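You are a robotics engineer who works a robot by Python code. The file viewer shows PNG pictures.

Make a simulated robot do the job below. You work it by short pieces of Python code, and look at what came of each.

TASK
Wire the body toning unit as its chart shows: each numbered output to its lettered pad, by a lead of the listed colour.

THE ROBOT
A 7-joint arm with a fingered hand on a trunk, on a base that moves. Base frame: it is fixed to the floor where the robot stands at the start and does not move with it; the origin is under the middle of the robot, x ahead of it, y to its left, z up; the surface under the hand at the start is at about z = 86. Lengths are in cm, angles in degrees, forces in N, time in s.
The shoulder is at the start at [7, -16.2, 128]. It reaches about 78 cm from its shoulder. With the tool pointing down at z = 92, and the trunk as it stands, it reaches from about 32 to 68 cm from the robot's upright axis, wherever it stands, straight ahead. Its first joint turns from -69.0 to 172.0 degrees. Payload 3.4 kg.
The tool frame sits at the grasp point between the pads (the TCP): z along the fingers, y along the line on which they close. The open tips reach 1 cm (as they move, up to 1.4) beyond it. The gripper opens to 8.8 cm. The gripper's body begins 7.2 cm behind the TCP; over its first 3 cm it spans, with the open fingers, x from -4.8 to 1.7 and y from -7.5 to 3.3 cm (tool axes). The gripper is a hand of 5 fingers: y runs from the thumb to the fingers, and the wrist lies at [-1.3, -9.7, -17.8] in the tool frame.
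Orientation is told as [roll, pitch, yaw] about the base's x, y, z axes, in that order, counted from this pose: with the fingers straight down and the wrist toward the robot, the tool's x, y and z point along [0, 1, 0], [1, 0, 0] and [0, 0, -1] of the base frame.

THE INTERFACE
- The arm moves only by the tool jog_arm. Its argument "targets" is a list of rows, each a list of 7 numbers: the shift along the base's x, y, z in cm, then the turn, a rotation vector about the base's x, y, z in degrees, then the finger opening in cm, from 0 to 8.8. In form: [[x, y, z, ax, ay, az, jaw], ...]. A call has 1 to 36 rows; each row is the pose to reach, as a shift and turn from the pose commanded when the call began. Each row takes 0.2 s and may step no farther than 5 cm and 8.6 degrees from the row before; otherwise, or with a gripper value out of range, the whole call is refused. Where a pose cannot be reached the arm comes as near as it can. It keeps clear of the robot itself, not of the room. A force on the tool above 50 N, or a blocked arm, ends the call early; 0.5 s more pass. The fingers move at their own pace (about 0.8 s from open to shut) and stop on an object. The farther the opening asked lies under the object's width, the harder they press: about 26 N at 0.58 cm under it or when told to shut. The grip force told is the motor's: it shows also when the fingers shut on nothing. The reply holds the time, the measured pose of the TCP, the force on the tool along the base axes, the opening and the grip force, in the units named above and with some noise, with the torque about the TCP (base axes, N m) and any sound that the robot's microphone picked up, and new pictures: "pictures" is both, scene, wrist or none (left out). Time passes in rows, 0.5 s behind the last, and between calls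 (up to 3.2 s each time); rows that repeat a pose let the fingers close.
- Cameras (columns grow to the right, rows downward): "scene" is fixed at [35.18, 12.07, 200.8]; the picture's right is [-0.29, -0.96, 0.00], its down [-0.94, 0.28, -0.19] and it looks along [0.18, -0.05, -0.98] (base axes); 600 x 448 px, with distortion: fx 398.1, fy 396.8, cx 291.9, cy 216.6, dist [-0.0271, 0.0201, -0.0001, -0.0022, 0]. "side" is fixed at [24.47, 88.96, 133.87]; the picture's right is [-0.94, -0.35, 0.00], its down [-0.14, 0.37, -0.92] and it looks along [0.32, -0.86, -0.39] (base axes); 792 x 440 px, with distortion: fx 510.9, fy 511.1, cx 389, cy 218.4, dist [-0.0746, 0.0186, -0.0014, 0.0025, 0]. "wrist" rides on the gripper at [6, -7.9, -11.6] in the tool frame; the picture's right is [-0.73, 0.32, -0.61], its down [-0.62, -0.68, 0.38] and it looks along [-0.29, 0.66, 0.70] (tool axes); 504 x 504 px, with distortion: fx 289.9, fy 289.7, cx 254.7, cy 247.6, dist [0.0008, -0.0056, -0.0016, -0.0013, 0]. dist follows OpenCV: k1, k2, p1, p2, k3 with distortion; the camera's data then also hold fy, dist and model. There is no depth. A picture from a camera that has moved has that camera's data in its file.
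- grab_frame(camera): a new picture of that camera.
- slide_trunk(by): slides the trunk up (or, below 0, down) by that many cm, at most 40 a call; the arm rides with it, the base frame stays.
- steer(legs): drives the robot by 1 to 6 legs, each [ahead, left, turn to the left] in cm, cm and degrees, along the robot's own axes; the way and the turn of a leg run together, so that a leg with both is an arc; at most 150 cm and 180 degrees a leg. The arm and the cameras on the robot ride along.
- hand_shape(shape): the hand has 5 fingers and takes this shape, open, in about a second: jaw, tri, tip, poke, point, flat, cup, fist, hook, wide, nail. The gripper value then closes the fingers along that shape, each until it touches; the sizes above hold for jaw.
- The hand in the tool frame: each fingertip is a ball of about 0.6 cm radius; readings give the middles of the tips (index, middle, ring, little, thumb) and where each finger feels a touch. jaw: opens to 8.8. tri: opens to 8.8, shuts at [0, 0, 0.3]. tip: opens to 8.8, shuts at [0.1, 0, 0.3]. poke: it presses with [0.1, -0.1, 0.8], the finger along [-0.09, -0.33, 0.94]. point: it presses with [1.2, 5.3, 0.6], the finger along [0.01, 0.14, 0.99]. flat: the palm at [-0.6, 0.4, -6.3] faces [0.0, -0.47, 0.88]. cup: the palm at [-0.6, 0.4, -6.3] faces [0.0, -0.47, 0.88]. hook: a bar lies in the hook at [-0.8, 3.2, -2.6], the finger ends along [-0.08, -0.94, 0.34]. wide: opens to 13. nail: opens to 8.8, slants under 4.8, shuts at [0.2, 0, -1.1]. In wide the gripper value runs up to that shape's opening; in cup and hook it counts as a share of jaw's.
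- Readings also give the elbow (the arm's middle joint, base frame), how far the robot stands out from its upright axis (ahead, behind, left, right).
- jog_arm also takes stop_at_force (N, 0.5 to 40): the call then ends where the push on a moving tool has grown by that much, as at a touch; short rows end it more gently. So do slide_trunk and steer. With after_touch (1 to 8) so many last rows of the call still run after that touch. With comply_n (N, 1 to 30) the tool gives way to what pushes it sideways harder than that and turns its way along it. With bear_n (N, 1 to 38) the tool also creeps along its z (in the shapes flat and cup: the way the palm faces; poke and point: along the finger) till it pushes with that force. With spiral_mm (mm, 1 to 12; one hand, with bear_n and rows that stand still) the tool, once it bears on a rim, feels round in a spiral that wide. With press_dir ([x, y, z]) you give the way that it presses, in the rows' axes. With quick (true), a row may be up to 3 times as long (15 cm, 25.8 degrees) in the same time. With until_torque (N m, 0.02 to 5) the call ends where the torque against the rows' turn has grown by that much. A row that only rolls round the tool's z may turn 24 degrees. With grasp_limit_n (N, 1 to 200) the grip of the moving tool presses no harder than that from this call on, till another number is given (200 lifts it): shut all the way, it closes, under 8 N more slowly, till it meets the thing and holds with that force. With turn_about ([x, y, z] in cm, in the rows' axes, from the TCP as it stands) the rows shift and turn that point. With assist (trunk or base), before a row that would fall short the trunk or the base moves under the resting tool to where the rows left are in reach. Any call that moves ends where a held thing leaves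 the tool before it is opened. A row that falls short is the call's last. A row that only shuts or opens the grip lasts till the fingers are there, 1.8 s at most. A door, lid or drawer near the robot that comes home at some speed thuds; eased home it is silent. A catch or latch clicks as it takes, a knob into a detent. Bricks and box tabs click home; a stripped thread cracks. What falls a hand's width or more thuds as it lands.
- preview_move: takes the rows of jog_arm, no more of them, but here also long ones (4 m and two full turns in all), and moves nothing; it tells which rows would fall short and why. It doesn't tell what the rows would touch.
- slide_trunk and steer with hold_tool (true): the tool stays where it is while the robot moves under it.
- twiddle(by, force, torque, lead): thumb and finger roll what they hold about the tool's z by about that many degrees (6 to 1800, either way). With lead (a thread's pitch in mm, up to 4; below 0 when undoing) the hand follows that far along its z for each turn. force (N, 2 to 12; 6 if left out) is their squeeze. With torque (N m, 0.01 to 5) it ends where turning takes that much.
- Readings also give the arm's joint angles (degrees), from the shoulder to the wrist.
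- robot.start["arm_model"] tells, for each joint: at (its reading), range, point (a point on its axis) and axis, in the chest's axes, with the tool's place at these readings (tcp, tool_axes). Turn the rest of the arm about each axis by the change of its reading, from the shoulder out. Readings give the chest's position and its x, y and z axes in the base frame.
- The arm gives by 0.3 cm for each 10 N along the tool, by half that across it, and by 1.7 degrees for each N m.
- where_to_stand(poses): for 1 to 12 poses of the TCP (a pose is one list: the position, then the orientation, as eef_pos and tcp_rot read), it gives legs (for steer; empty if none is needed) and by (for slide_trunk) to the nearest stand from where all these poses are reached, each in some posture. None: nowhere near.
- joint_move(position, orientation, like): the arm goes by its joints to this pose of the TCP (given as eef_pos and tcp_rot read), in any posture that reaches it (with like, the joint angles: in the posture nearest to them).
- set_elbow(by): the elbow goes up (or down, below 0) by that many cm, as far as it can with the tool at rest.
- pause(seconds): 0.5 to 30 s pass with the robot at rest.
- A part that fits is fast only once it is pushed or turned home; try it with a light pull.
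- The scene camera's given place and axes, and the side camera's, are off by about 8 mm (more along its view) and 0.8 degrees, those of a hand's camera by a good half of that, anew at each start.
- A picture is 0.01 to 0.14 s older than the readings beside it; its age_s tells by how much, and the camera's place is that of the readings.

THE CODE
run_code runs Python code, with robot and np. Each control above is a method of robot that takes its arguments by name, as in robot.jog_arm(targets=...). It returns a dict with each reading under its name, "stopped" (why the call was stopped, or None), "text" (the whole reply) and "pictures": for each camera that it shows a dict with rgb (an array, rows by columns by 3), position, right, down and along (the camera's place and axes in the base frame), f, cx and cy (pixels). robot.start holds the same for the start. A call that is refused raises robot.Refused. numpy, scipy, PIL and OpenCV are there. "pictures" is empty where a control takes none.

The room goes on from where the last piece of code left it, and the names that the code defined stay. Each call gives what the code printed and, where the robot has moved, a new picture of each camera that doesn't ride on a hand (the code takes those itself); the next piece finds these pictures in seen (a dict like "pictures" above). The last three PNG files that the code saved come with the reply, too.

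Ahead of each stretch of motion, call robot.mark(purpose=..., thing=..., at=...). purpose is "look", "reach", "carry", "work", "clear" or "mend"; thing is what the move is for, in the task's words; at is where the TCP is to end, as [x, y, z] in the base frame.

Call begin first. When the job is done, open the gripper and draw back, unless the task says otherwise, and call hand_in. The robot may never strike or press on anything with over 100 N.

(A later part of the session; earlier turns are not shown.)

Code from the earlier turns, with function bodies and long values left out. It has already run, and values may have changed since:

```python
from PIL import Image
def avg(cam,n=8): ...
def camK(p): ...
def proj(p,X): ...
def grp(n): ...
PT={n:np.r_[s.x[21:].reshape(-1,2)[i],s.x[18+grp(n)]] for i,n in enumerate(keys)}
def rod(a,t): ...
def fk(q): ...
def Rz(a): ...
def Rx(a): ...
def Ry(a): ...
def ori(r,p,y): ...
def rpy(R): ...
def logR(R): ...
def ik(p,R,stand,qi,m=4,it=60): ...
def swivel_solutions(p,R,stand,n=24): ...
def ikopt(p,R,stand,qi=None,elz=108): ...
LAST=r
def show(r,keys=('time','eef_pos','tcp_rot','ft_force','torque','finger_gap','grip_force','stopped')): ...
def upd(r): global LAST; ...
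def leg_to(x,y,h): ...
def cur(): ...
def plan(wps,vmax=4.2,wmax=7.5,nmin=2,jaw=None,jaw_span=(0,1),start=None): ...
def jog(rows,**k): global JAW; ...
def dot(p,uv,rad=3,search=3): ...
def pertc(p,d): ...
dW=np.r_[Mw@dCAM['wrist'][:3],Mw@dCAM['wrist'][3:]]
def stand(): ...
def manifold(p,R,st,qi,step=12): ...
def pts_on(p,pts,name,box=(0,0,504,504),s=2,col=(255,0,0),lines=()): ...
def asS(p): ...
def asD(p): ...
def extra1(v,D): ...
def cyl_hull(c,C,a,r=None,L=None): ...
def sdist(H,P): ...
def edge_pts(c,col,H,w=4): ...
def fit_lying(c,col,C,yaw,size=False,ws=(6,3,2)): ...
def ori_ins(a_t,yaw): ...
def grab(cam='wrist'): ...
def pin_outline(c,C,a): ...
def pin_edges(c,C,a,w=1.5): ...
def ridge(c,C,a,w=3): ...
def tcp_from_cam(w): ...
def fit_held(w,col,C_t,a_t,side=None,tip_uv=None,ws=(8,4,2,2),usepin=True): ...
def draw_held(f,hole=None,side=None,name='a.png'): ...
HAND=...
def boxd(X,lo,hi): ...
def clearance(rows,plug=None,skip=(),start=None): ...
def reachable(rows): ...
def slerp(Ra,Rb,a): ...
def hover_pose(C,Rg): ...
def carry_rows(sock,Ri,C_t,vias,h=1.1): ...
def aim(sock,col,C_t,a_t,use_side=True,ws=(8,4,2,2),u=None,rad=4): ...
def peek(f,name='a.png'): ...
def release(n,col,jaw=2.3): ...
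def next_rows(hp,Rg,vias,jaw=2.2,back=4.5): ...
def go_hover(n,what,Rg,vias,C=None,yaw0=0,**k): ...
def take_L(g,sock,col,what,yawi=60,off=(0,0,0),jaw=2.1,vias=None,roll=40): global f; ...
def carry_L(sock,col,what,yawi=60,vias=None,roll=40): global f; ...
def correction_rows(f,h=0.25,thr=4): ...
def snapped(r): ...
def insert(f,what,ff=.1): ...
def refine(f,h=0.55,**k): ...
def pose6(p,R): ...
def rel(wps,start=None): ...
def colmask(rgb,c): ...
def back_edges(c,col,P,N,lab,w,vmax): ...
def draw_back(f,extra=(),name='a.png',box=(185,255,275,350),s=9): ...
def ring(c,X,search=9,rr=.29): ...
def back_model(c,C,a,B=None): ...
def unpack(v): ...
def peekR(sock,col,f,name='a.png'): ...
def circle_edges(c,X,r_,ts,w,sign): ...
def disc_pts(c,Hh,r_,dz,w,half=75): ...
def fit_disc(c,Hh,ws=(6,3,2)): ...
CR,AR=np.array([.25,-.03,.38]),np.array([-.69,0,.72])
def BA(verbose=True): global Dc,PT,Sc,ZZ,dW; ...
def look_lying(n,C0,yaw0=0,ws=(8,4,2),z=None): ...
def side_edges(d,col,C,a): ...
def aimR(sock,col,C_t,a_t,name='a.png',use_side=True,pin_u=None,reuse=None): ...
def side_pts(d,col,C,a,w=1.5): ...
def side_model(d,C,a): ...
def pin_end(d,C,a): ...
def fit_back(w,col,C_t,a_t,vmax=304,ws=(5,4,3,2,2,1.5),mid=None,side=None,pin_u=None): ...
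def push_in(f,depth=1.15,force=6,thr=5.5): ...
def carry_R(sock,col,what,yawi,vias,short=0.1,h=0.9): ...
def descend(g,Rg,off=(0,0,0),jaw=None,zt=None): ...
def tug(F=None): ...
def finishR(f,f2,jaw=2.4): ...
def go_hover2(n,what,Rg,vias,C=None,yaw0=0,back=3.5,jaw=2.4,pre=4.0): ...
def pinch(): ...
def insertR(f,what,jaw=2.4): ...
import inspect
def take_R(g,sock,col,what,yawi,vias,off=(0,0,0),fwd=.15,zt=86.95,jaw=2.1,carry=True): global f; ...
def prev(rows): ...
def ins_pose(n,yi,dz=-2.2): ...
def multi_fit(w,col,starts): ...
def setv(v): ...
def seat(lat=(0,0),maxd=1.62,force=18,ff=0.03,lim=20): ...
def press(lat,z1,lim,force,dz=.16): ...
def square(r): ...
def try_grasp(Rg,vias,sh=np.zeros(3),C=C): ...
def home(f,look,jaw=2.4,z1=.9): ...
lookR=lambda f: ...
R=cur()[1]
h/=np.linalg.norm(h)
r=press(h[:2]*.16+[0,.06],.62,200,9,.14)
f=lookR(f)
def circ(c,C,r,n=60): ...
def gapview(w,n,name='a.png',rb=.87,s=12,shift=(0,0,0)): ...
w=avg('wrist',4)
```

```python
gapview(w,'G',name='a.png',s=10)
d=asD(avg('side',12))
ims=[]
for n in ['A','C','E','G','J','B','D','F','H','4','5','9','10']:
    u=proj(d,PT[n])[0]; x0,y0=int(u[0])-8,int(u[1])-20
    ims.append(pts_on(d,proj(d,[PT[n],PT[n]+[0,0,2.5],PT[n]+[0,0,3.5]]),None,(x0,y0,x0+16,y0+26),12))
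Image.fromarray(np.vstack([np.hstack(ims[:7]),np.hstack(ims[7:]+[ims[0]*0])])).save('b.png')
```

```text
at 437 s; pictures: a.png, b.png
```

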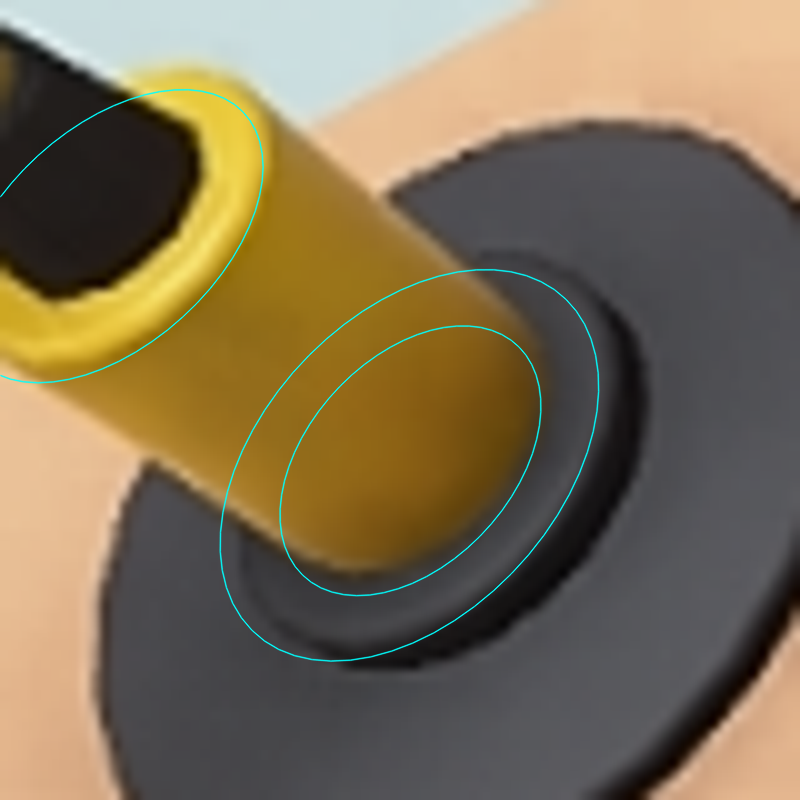

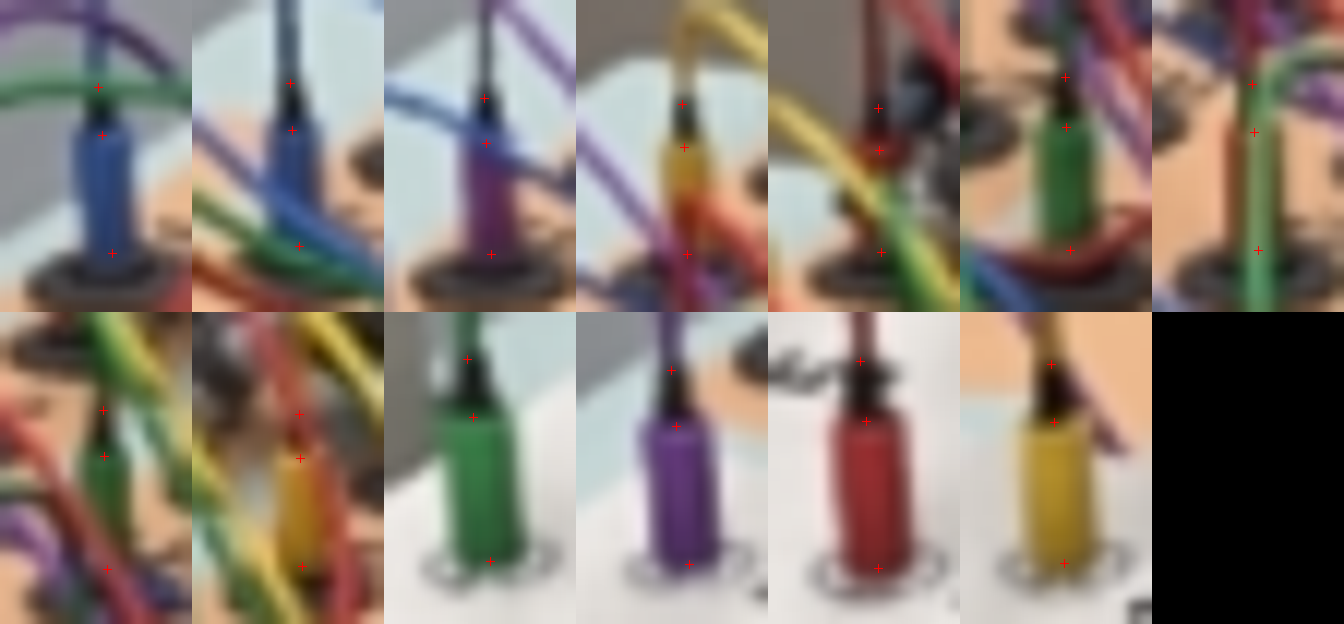

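```python
s=asS(avg('scene',10))
f1=fit_lying(s,'P',PT['P1R'],1,ws=(3,2,1.5)); print(None if f1 is None else (f1[0],f1[1],f1[5]))
E=[proj(s,np.array([[x,-44,z],[x,-20,z]])) for x,z in ((61.5,88.1),(62.5,88.1),(63.5,88.1))]
pts_on(s,[],'a.png',(340,120,440,200),10,lines=E+([f1[3]] if f1 else []))
print(HAND.round(1))
```

```text
(array([ 59.33, -32.66,  86.63]), np.float64(1.293678261022797), np.int64(20))
[[  0.    1.8   0.3   0.6]
 [  0.   -1.9   0.2   0.7]
 [  0.4   2.6  -1.8   0.7]
 [  0.6   3.   -3.6   0.8]
 [  1.    2.2  -7.    1. ]
 [  0.3  -3.2  -2.    0.8]
 [  0.5  -3.8  -4.5   0.9]
 [  0.6  -3.5  -7.    1.3]
 [ -0.9   1.   -2.6   0.6]
 [ -2.3   0.8  -3.2   0.6]
 [ -3.5   0.6  -4.    0.6]
 [ -1.    2.6  -3.2   0.7]
 [ -2.5   2.4  -3.7   0.7]
 [ -3.8   2.2  -4.4   0.6]
 [ -4.    1.5  -7.    0.9]
 [ -3.8  -1.   -9.    1.1]
 [ -3.5  -3.5 -11.    1.4]
 [  6.4  -8.8 -12.5   1.9]
 [  3.5  -8.  -13.5   0.8]
 [ -1.3  -6.4 -13.4   4. ]
 [ -1.3  -9.7 -17.8   4.6]]
at 437 s; pictures: a.png
```

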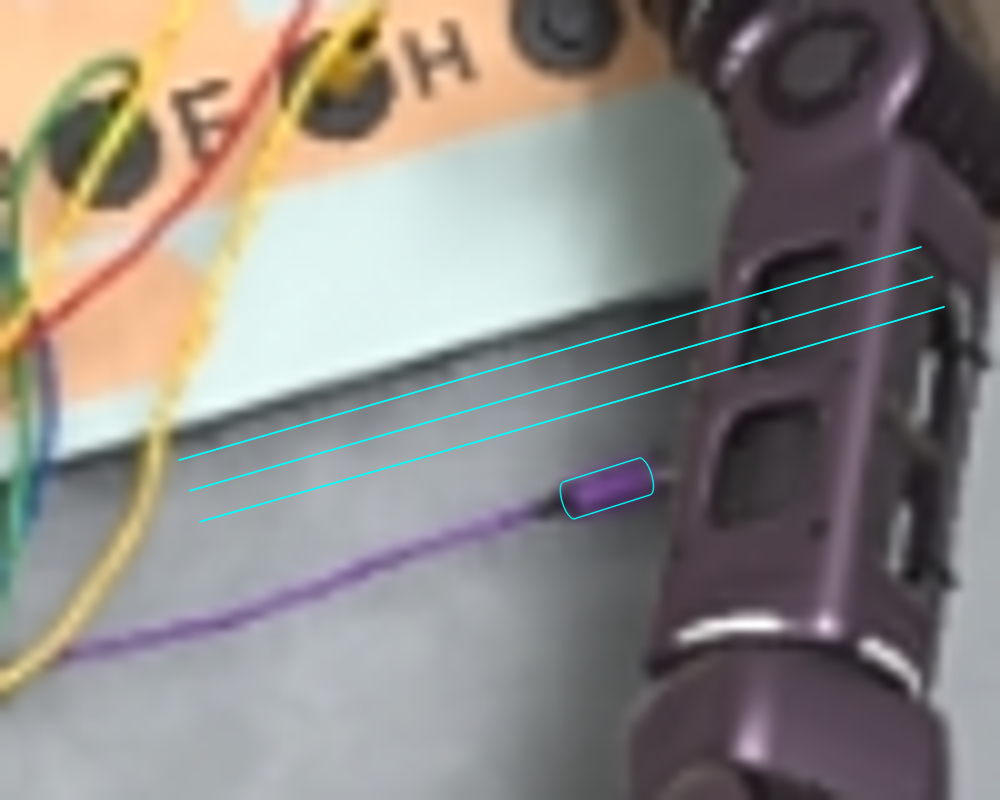

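```python
src=inspect.getsource(clearance).replace('61.5,-43.5','64.3,-43.5'); exec(src,globals())
g=go_hover2('P1R','purple lead plug for pad K',ori(-45,0,1),[((73,-42,97.5),.22),((64,-38,97),.62)],C=np.array([59.25,-32.7,86.63]),yaw0=1,jaw=2.1,pre=3)
```

```text
17 {}
time=441.2 | eef_pos=[58.61, -30.82, 89.64] | tcp_rot=[-44.8, 0.3, 1.0] | ft_force=[-0.3, -0.4, 0.6] | torque=[0.0, -0.01, 0.01] | finger_gap=1.94 | grip_force=0.2 | stopped=None
[-10.5, 12.0, 38.9, 108.0, -26.6, -70.9, -6.1] [22.91, -22.7, 98.5] None
P1R at [ 59.58 -33.11  86.63] yaw -0.3 inliers 71 expected [ 59.25 -32.7   86.63]
at 441 s; pictures: scene, side, a.png
```

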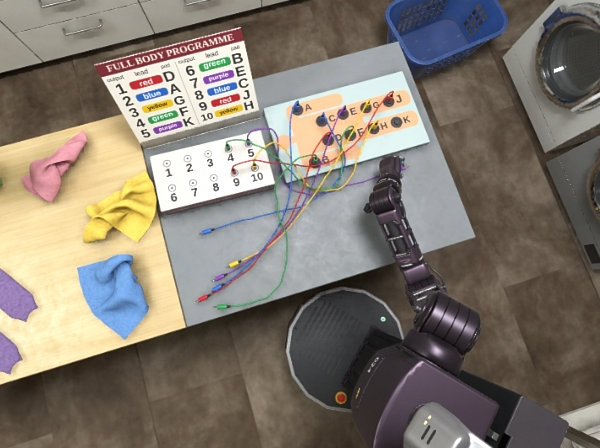

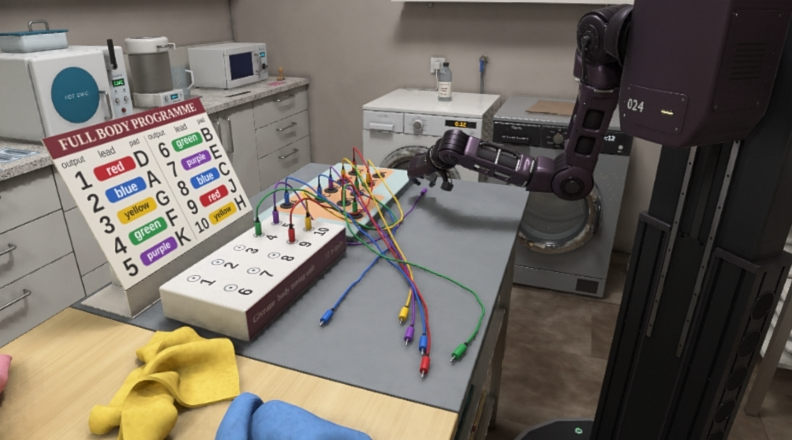

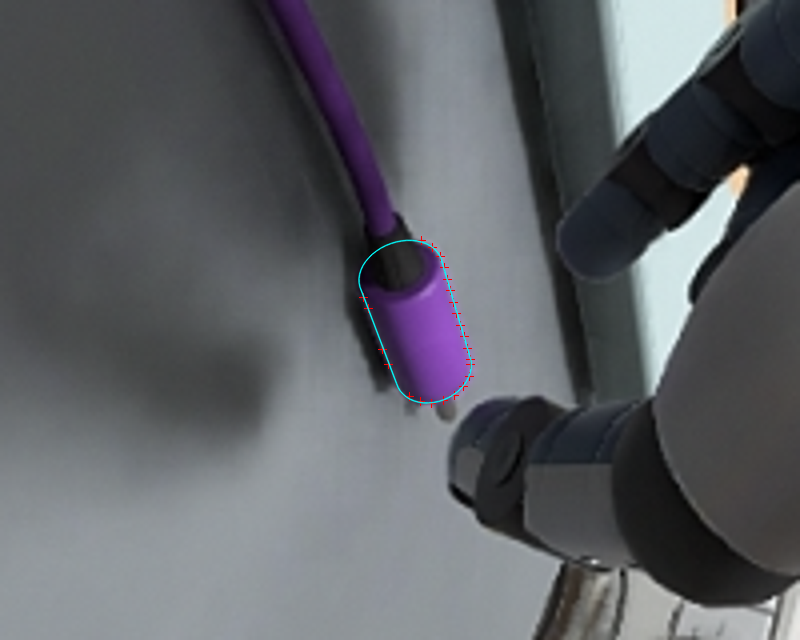

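```python
g['C']=g['C']+[-.1,.16,0]
take_R(g,'K','P','purple lead plug for pad K',-50,lambda p:[((61,-35,93.5),.25),((67,-39,96),.7)],off=(-.03,0,0),fwd=0.05,zt=86.92,jaw=2.1)
print(LAST['fingertips'],LAST['grip_force'])
```

```text
time=444.3 | eef_pos=[59.35, -32.89, 86.95] | tcp_rot=[-45.4, -0.2, -0.1] | ft_force=[0.9, 0.0, 0.2] | torque=[-0.01, 0.02, 0.02] | finger_gap=2.03 | grip_force=0.0 | stopped=stopped in row 10: the force on the tool changed by as much as was asked; the commanded pose now lies on the row's line, as far along as the tool got
touch [[0.19, 1.8, 1.0], None, None, None, [0.21, -2.04, 0.97]] None
time=445.2 | eef_pos=[59.31, -32.84, 86.92] | tcp_rot=[-45.4, -0.3, -0.1] | ft_force=[0.6, 0.4, 2.1] | torque=[-0.03, -0.02, 0.02] | finger_gap=0.01 | grip_force=8.1 | stopped=None
touch [[0.05, 0.62, 0.52], None, None, None, [0.04, -0.74, 0.22]] [0.06 1.02 0.5 ] [ 0.   -1.29  0.32]
18 {'board': (1.8, 14, 21)}
time=449.3 | eef_pos=[73.09, -36.32, 92.24] | tcp_rot=[44.0, 0.0, -50.1] | ft_force=[0.5, 0.4, -0.6] | torque=[-0.01, -0.01, 0.03] | finger_gap=0.8 | grip_force=5.2 | stopped=None
[17.7, 24.7, 81.7, 73.0, 20.5, -55.3, 14.7] [36.86, -20.15, 102.58] None
  side outline residuals [ nan 1.2  1.41  nan  nan  nan  nan]
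{'a': array([ 0.08,  0.04, -1.  ]), 'C_t': array([ 0.51,  0.03, -0.18]), 'a_t': array([-0.63,  0.02,  0.78]), 'n': 15, 'sc': 0.001, 'bias': [-0.19, 1.0, 0.15, -0.37, 3.5]} 
  disc pts 36 camshift [-0.04  0.08 -0.04] err wrist-only [ 0.25 -0.28 -1.11] ERR [-0.03  0.09 -1.21] ridge 2
[[0.15, 0.76, 0.37], [-0.67, -0.16, -4.73], [-2.1, -0.46, -5.42], [-3.12, -0.51, -5.83], [0.13, -1.21, 0.21]] 5.2
at 452 s; pictures: scene, side, a.png
```

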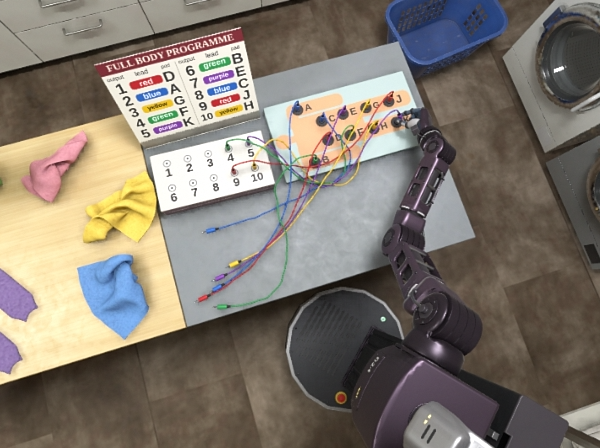

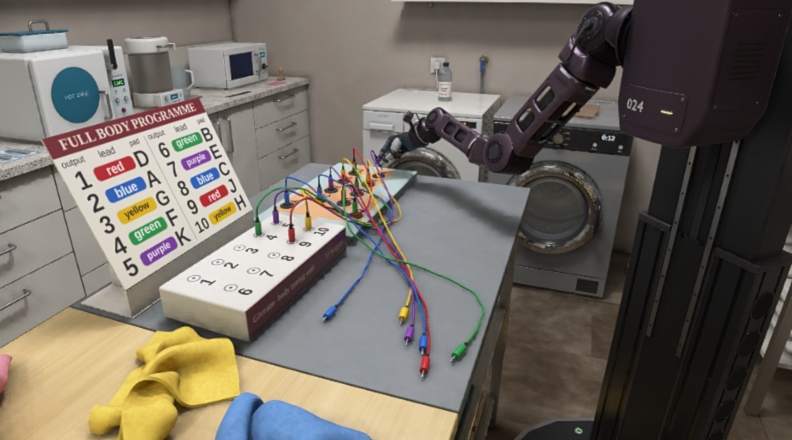

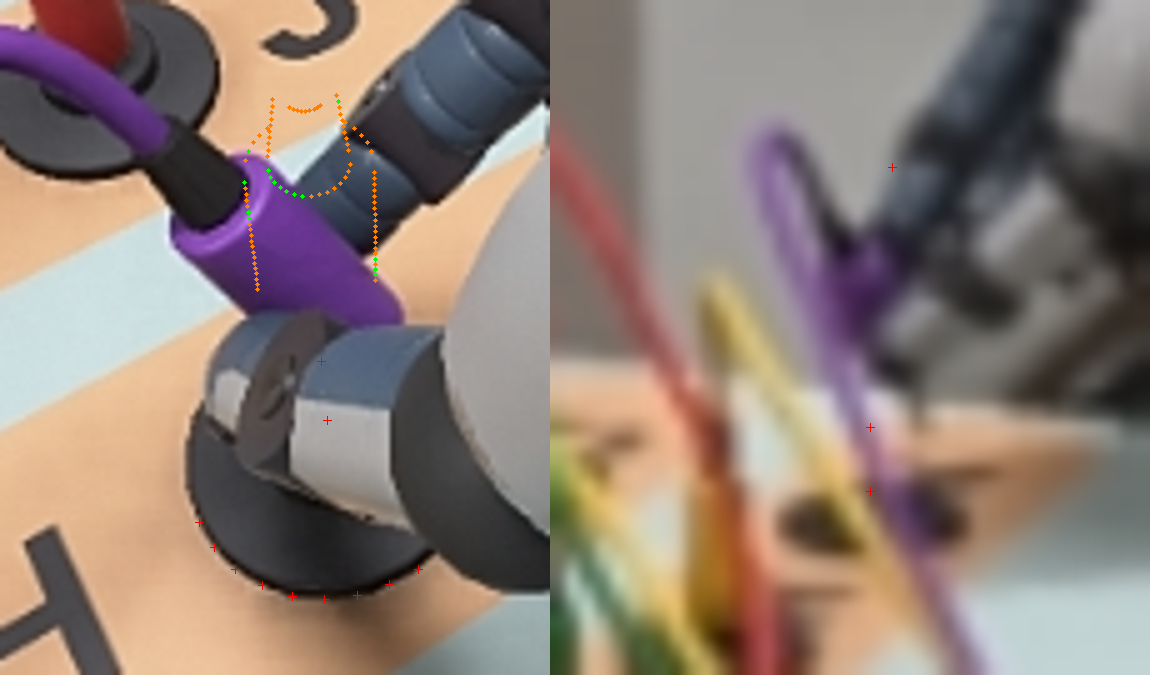

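```python
ST4=[(C0,(ax,ay,np.sqrt(1-ax*ax-ay*ay))) for ax in (-.97,-.93,-.87) for ay in (-.1,0,.1) for C0 in ((.25,-.15,.35),(.05,-.15,.45),(.4,-.15,.25))]
setv(308); w=grab(); f1=multi_fit(w,'P',ST4); f=aimR('K','P',f1['C_t'],f1['a_t'],use_side=False)
s=asS(avg('scene',6)); pts_on(s,[],'b.png',(220,90,450,230),5);
```

```text
{'a': array([-0.28, -0.35, -0.89]), 'C_t': array([ 0.4 , -0.18,  0.3 ]), 'a_t': array([-0.94,  0.09,  0.33]), 'n': 73, 'sc': -0.008, 'bias': [-0.06, 0.02, 0.01, 0.13, 0.17]} 
  disc pts 36 camshift [-0.04  0.08 -0.04] err wrist-only [ 0.87  0.79 -1.07] ERR [ 0.87  0.79 -1.07] ridge None
at 452 s; pictures: a.png, b.png
```

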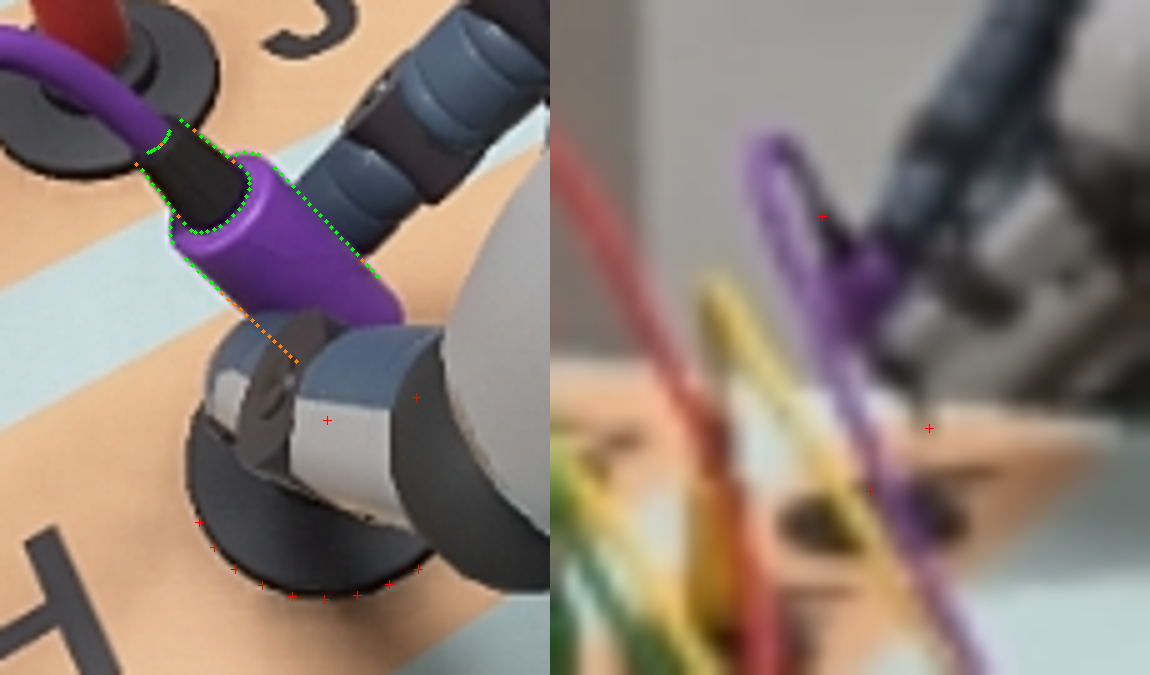

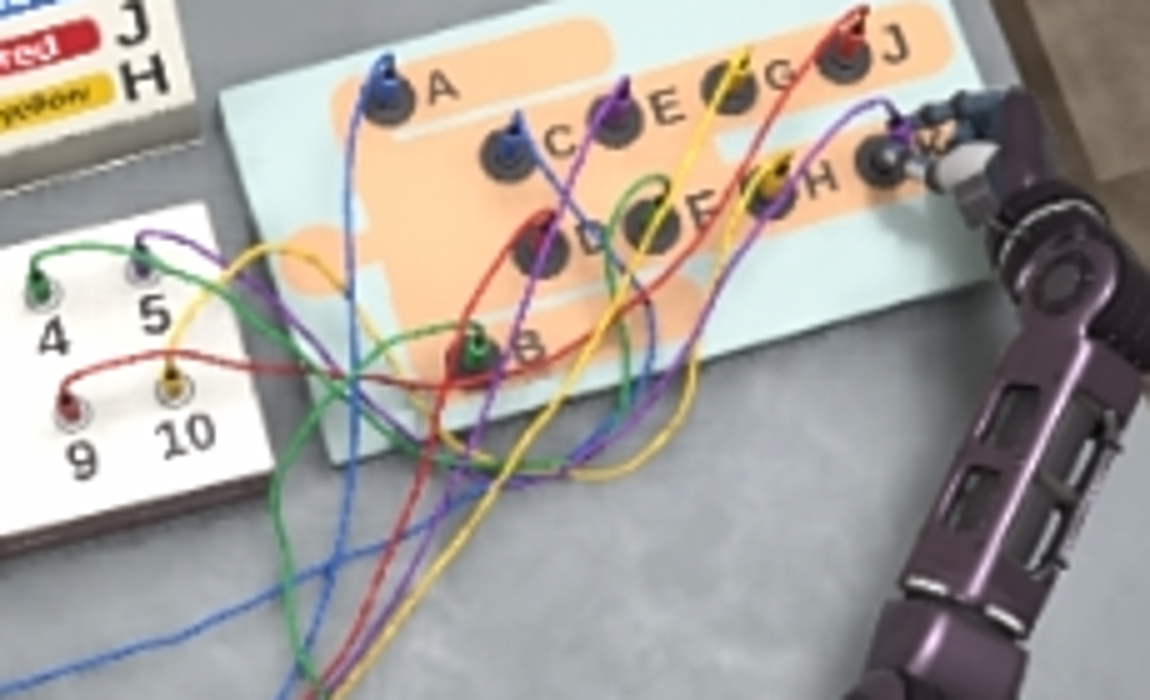

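```python
robot.mark(purpose='mend',thing='right the purple lead plug against the boss of pad K',at=[73.2,-36.3,92.0])
R=cur()[1]; h=np.r_[R[:2,2],0]; h/=np.linalg.norm(h); e=f['H']-f['tip']; sw=-(f['a']@h)*2.6; print(sw)
b=e+h*1.33+[0,0,-.25]; Z=np.array([0,0,1.])
P=[b*[.3,.3,.05],b*[.7,.7,.25],b*[.95,.95,.55],b*[1,1,.85],b-h*.08,b-h*.26]
for k in (.25,.5,.75,.92,1): 
    sn=.44*(1-k); P.append(b-h*(.26+sw*k)+Z*2.6*(np.sqrt(1-sn*sn)-.895))
rows=np.c_[P,np.zeros((len(P),4))]; print(rows[:,:3].round(2),clearance(rows))
r=jog(rows,stop_at_force=4); show(r); print(r['fingertips'],r.get('touch'))
setv(304); f=aimR('K','P',np.array([.3,-.15,.25]),AR,use_side=False)
```

```text
1.1526540044225941
[[ 0.57  0.49 -0.07]
 [ 1.32  1.15 -0.33]
 [ 1.79  1.56 -0.73]
 [ 1.89  1.64 -1.12]
 [ 1.82  1.59 -1.32]
 [ 1.69  1.48 -1.32]
 [ 1.47  1.29 -1.19]
 [ 1.24  1.11 -1.11]
 [ 1.02  0.92 -1.06]
 [ 0.87  0.8  -1.05]
 [ 0.8   0.74 -1.05]] {'board': (2.1, 5, 1)}
time=455.3 | eef_pos=[74.0, -35.59, 91.12] | tcp_rot=[43.9, 0.0, -50.1] | ft_force=[0.9, 0.4, -0.7] | torque=[0.01, 0.0, -0.03] | finger_gap=0.8 | grip_force=4.8 | stopped=None
[[0.15, 0.76, 0.37], [-0.67, -0.16, -4.73], [-2.1, -0.46, -5.42], [-3.12, -0.51, -5.83], [-0.02, -1.23, 0.29]] [[-0.02, 0.52, 0.39], None, None, None, [0.05, -0.8, 0.21]]
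{'a': array([ 0.04, -0.07, -1.  ]), 'C_t': array([ 0.31, -0.12,  0.23]), 'a_t': array([-0.7 ,  0.08,  0.71]), 'n': 69, 'sc': 0.001, 'bias': [0.1, -0.11, -0.06, -0.03, 1.19]} 
  disc pts 28 camshift [-0.02  0.09 -0.03] err wrist-only [-0.83 -0.61  0.44] ERR [-0.83 -0.61  0.44] ridge None
at 455 s; pictures: scene, side, a.png
```

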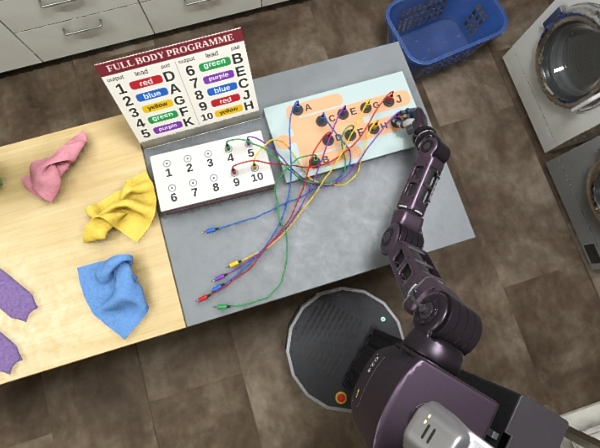

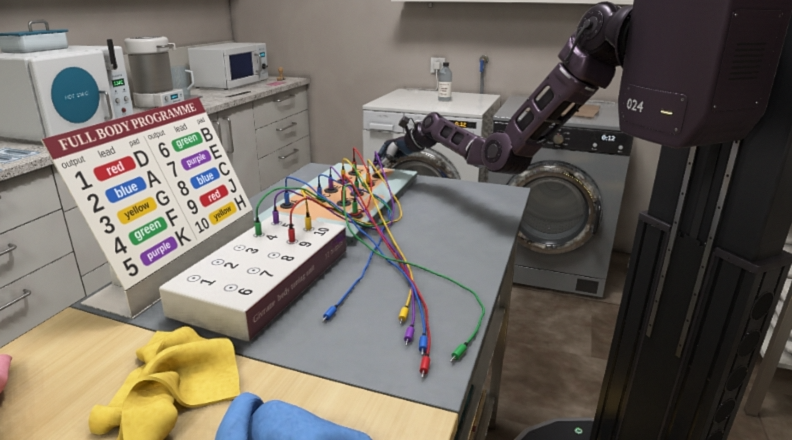

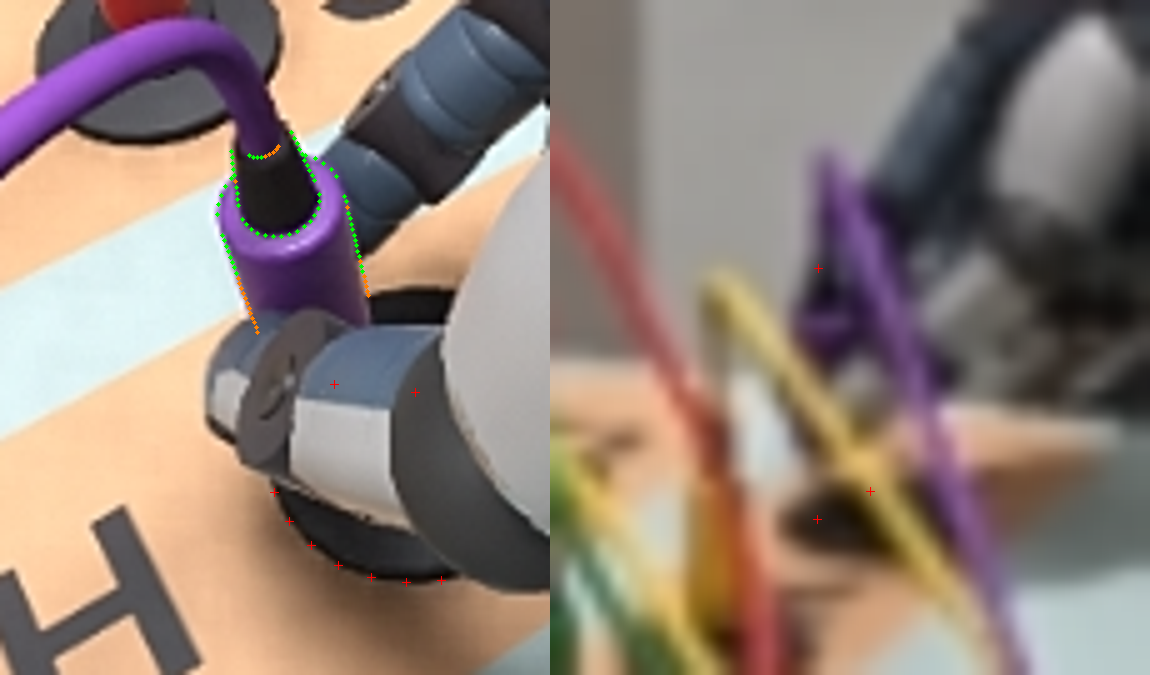

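```python
robot.mark(purpose='work',thing='purple lead plug into pad K',at=(PT['K']+[0,0,1.4]).round(1).tolist())
last=np.array(correction_rows(f,h=.42,thr=3))[-1]
rows=[np.r_[h[:2]*.05,.35,0,0,0,0],np.r_[0,0,.75,last[3:6]*.2,0]]+[np.r_[last[:2]*a,last[2],last[3:6]*a,0] for a in (.4,.8,1,1)]
r=jog(rows); show(r); print(r['fingertips'])
f=aimR('K','P',f['C_t'],f['a_t'],use_side=False)
```

```text
time=456.7 | eef_pos=[73.18, -36.43, 91.99] | tcp_rot=[44.7, 5.0, -50.0] | ft_force=[-0.4, 0.5, -0.5] | torque=[-0.02, -0.01, 0.01] | finger_gap=0.8 | grip_force=4.8 | stopped=None
[[0.15, 0.76, 0.37], [-0.67, -0.16, -4.73], [-2.1, -0.46, -5.42], [-3.12, -0.51, -5.83], [-0.02, -1.23, 0.29]]
{'a': array([-0.03,  0.18, -0.98]), 'C_t': array([ 0.48, -0.1 , -0.08]), 'a_t': array([-0.63, -0.07,  0.77]), 'n': 19, 'sc': 0.003, 'bias': [0.05, 0.08, 0.05, -0.05, -0.38]} 
  disc pts 27 camshift [0.05 0.02 0.02] err wrist-only [ 0.16 -0.31 -0.84] ERR [ 0.16 -0.31 -0.84] ridge None
at 460 s; pictures: scene, side, a.png
```

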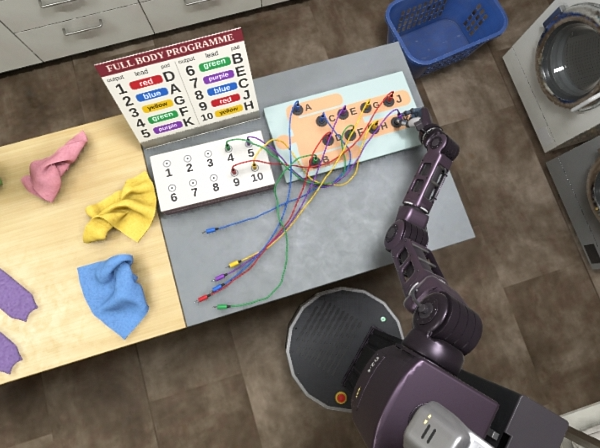

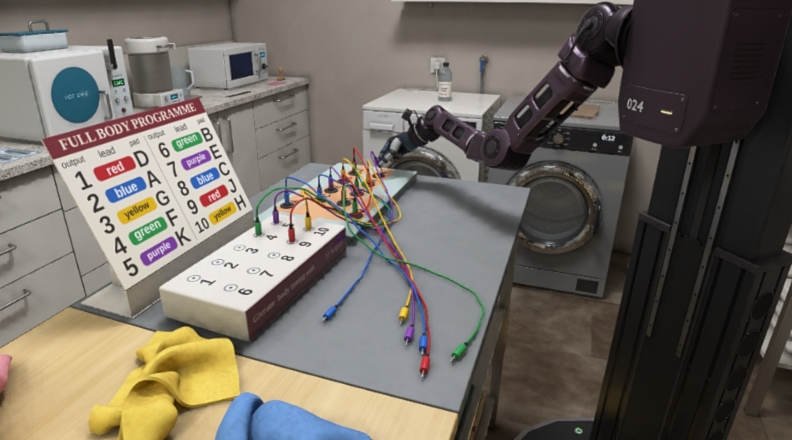

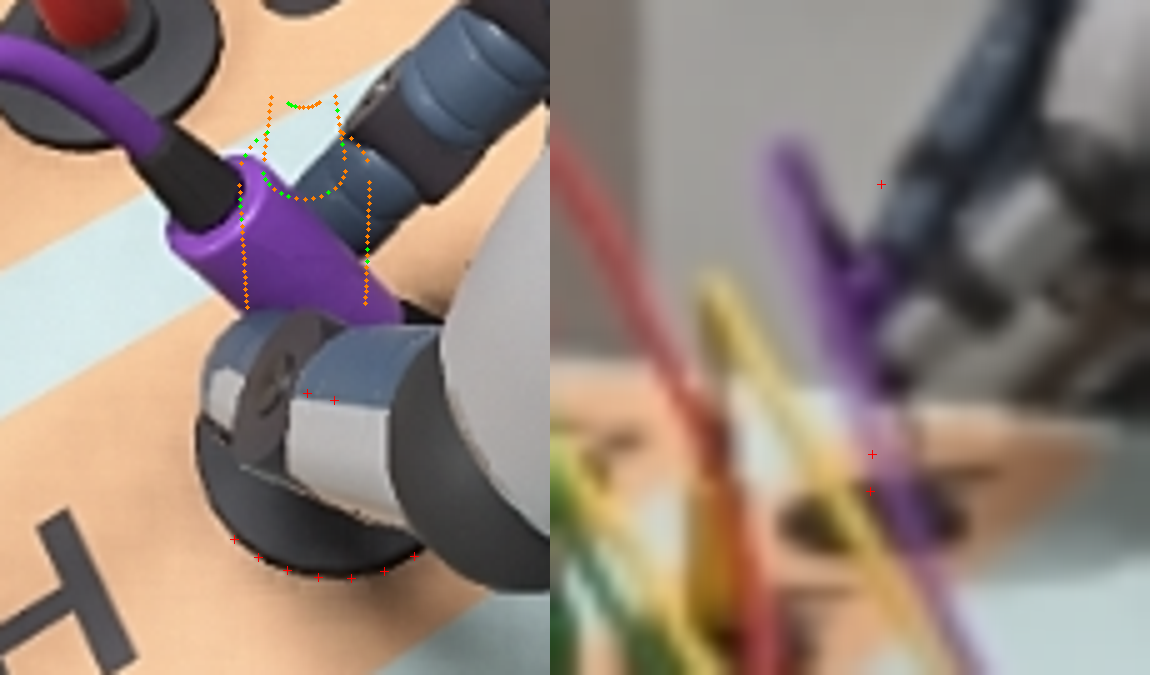

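```python
setv(310); w=grab(); f1=multi_fit(w,'P',ST4); f=aimR('K','P',f1['C_t'],f1['a_t'],use_side=False)
d=asD(avg('side',16)); u=proj(d,PT['K'])[0]; x0,y0=int(u[0])-15,int(u[1])-22
pts_on(d,proj(d,[f['tip'],f['C']+f['a']*1.25,PT['K']]),'b.png',(x0,y0,x0+30,y0+30),25);
```

```text
{'a': array([-0.38, -0.38, -0.85]), 'C_t': array([ 0.4 , -0.2 ,  0.35]), 'a_t': array([-0.97,  0.12,  0.22]), 'n': 78, 'sc': -0.015, 'bias': [-0.1, 0.02, -0.01, 0.04, 0.0]} 
  disc pts 27 camshift [0.05 0.02 0.02] err wrist-only [ 0.98  0.9  -0.86] ERR [ 0.98  0.9  -0.86] ridge None
at 463 s; pictures: a.png, b.png
```

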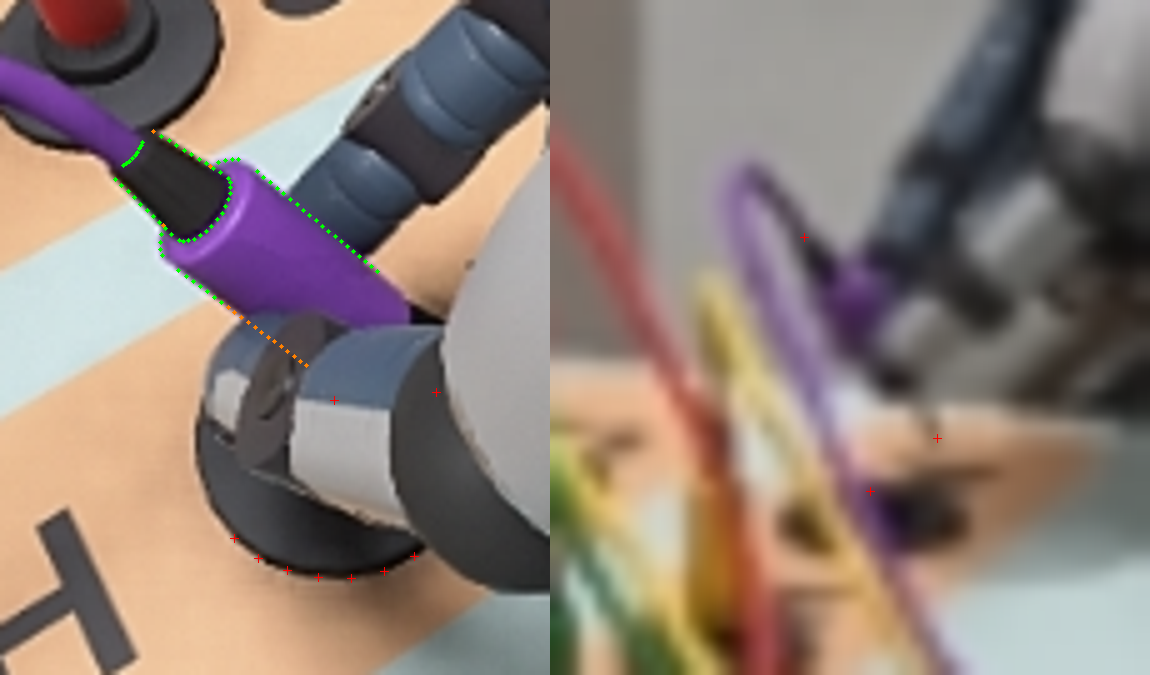

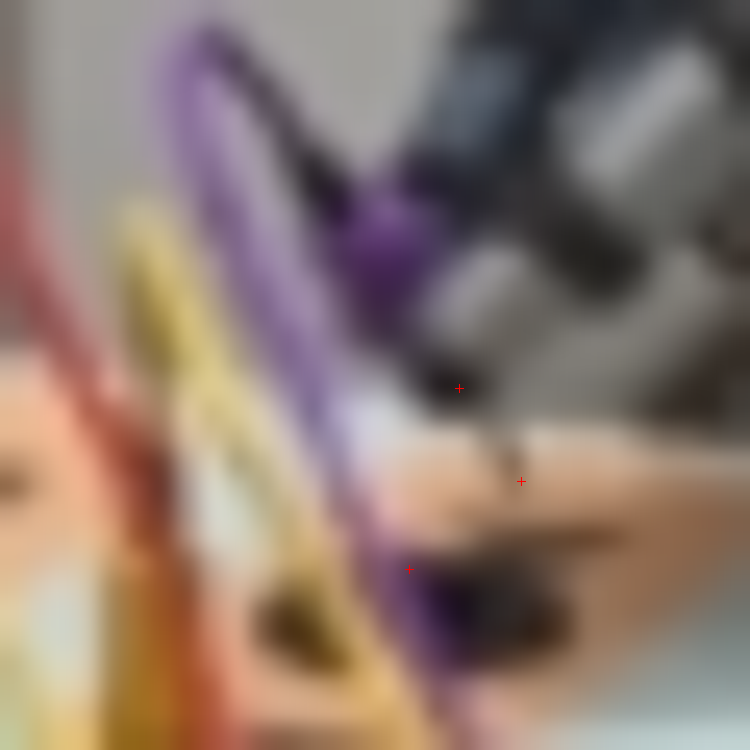

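```python
def quickR(f,name='a.png'):
    w=grab(); return aimR(f['sock'],f['col'],f['C_t'],f['a_t'],use_side=False,reuse=dict(d=f['d'],w0=w),name=name)
f=quickR(f); e=f['H']-f['tip']+h*.1+[0,0,.33]
r=jog([np.r_[e[:2]*a,e[2]*b,0,0,0,0] for a,b in ((.3,.1),(.7,.4),(.95,.8),(1,1))]); show(r)
for k in range(3):
    f=quickR(f); e=f['H']-f['tip']; print('   t',f['w0'].get('age_s'),LAST['time'],'along h',round(e@h,2),'across',round(e@np.cross([0,0,1],h),2),'z',round(e[2],2))
```

```text
{'a': array([-0.38, -0.38, -0.85]), 'C_t': array([ 0.41, -0.2 ,  0.35]), 'a_t': array([-0.97,  0.12,  0.22]), 'n': 78, 'sc': -0.015, 'bias': [-0.09, 0.03, -0.0, 0.03, -0.01]} 
  disc pts 27 camshift [0.05 0.02 0.02] err wrist-only [ 0.98  0.9  -0.86] ERR [ 0.98  0.9  -0.86] ridge None
time=464.0 | eef_pos=[74.12, -35.5, 91.51] | tcp_rot=[44.7, 5.0, -50.0] | ft_force=[0.6, 0.6, 1.0] | torque=[-0.01, -0.01, -0.03] | finger_gap=0.81 | grip_force=4.6 | stopped=None
{'a': array([-0.36, -0.37, -0.86]), 'C_t': array([ 0.4 , -0.2 ,  0.35]), 'a_t': array([-0.96,  0.13,  0.24]), 'n': 77, 'sc': -0.015, 'bias': [-0.08, -0.02, -0.01, 0.03, 0.04]} 
  disc pts 27 camshift [-0.01  0.17 -0.04] err wrist-only [-0.04 -0.03 -0.31] ERR [-0.04 -0.03 -0.31] ridge None
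   t 0.038 464.0 along h -0.05 across 0.0 z -0.31
{'a': array([-0.36, -0.37, -0.86]), 'C_t': array([ 0.4 , -0.2 ,  0.35]), 'a_t': array([-0.96,  0.13,  0.24]), 'n': 77, 'sc': -0.015, 'bias': [-0.07, -0.02, -0.02, 0.03, 0.06]} 
  disc pts 27 camshift [-0.01  0.17 -0.04] err wrist-only [-0.04 -0.03 -0.31] ERR [-0.04 -0.03 -0.31] ridge None
   t 0.038 464.0 along h -0.05 across 0.0 z -0.31
{'a': array([-0.36, -0.37, -0.86]), 'C_t': array([ 0.4 , -0.2 ,  0.35]), 'a_t': array([-0.96,  0.13,  0.24]), 'n': 77, 'sc': -0.015, 'bias': [-0.07, -0.03, -0.01, 0.03, 0.05]} 
  disc pts 27 camshift [-0.01  0.17 -0.04] err wrist-only [-0.04 -0.03 -0.31] ERR [-0.04 -0.03 -0.31] ridge None
   t 0.038 464.0 along h -0.05 across 0.0 z -0.31
at 464 s; pictures: scene, side, a.png
```

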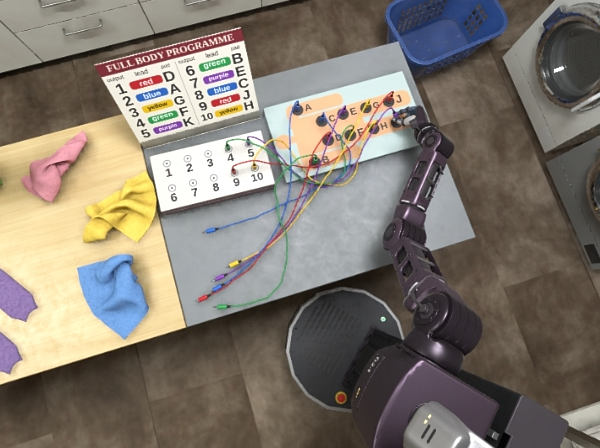

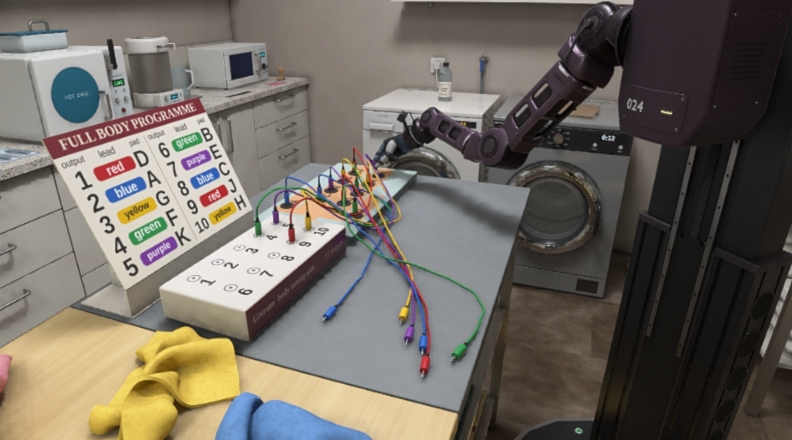

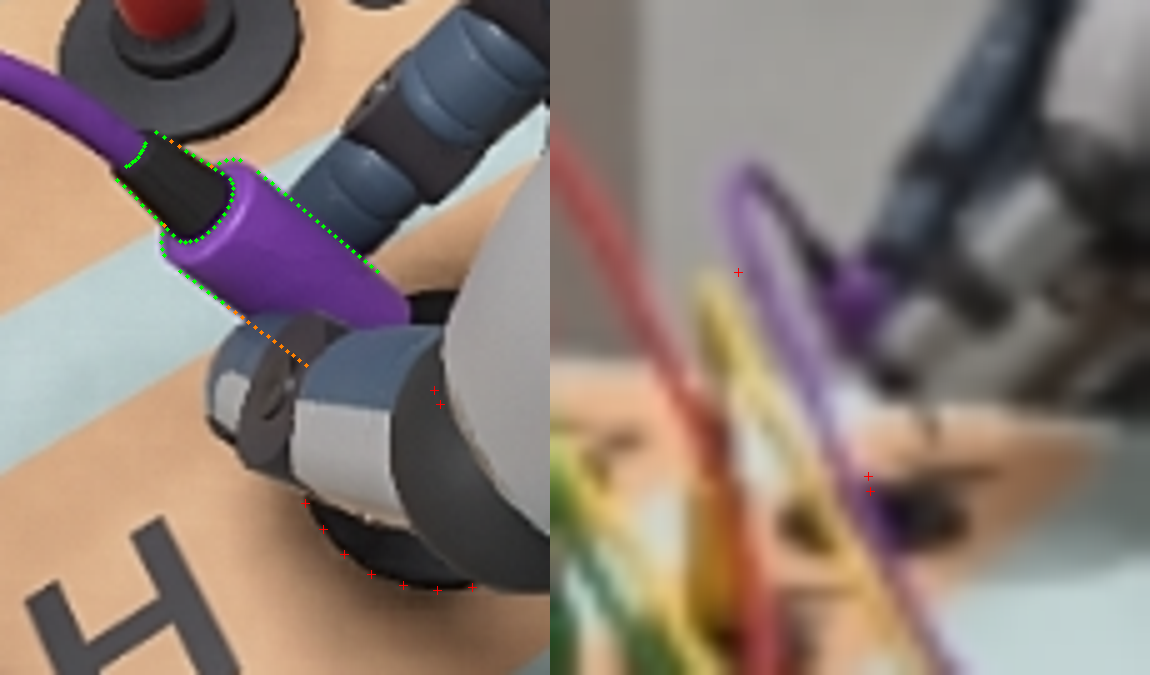

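```python
rows=[np.r_[-h[:2]*.08*a,-z,0,0,0,0] for a,z in ((.7,.1),(1,.2),(1,.3),(1,.4),(1,.5),(1,.58),(1,.64))]
r=jog(rows,stop_at_force=2.5); show(r); print(r['fingertips'])
f=aimR('K','P',f['C_t'],f['a_t'],use_side=False); e=f['H']-f['tip']; print('along h',round(e@h,2),'across',round(e@np.cross([0,0,1],h),2),'z',round(e[2],2))
```

```text
time=465.6 | eef_pos=[74.05, -35.56, 90.92] | tcp_rot=[44.7, 4.9, -50.0] | ft_force=[0.1, -0.1, 2.4] | torque=[0.03, -0.04, 0.0] | finger_gap=0.81 | grip_force=5.3 | stopped=None
[[0.15, 0.76, 0.37], [-0.67, -0.16, -4.73], [-2.1, -0.46, -5.42], [-3.12, -0.51, -5.83], [-0.02, -1.23, 0.29]]
{'a': array([-0.35, -0.41, -0.84]), 'C_t': array([ 0.53, -0.3 ,  0.31]), 'a_t': array([-0.96,  0.16,  0.22]), 'n': 78, 'sc': -0.012, 'bias': [-0.06, -0.02, 0.01, 0.06, 0.03]} 
  disc pts 19 camshift [-0.08  0.12 -0.06] err wrist-only [-0.06 -0.03  0.15] ERR [-0.06 -0.03  0.15] ridge None
along h -0.07 across 0.01 z 0.15
at 466 s; pictures: scene, side, a.png
```

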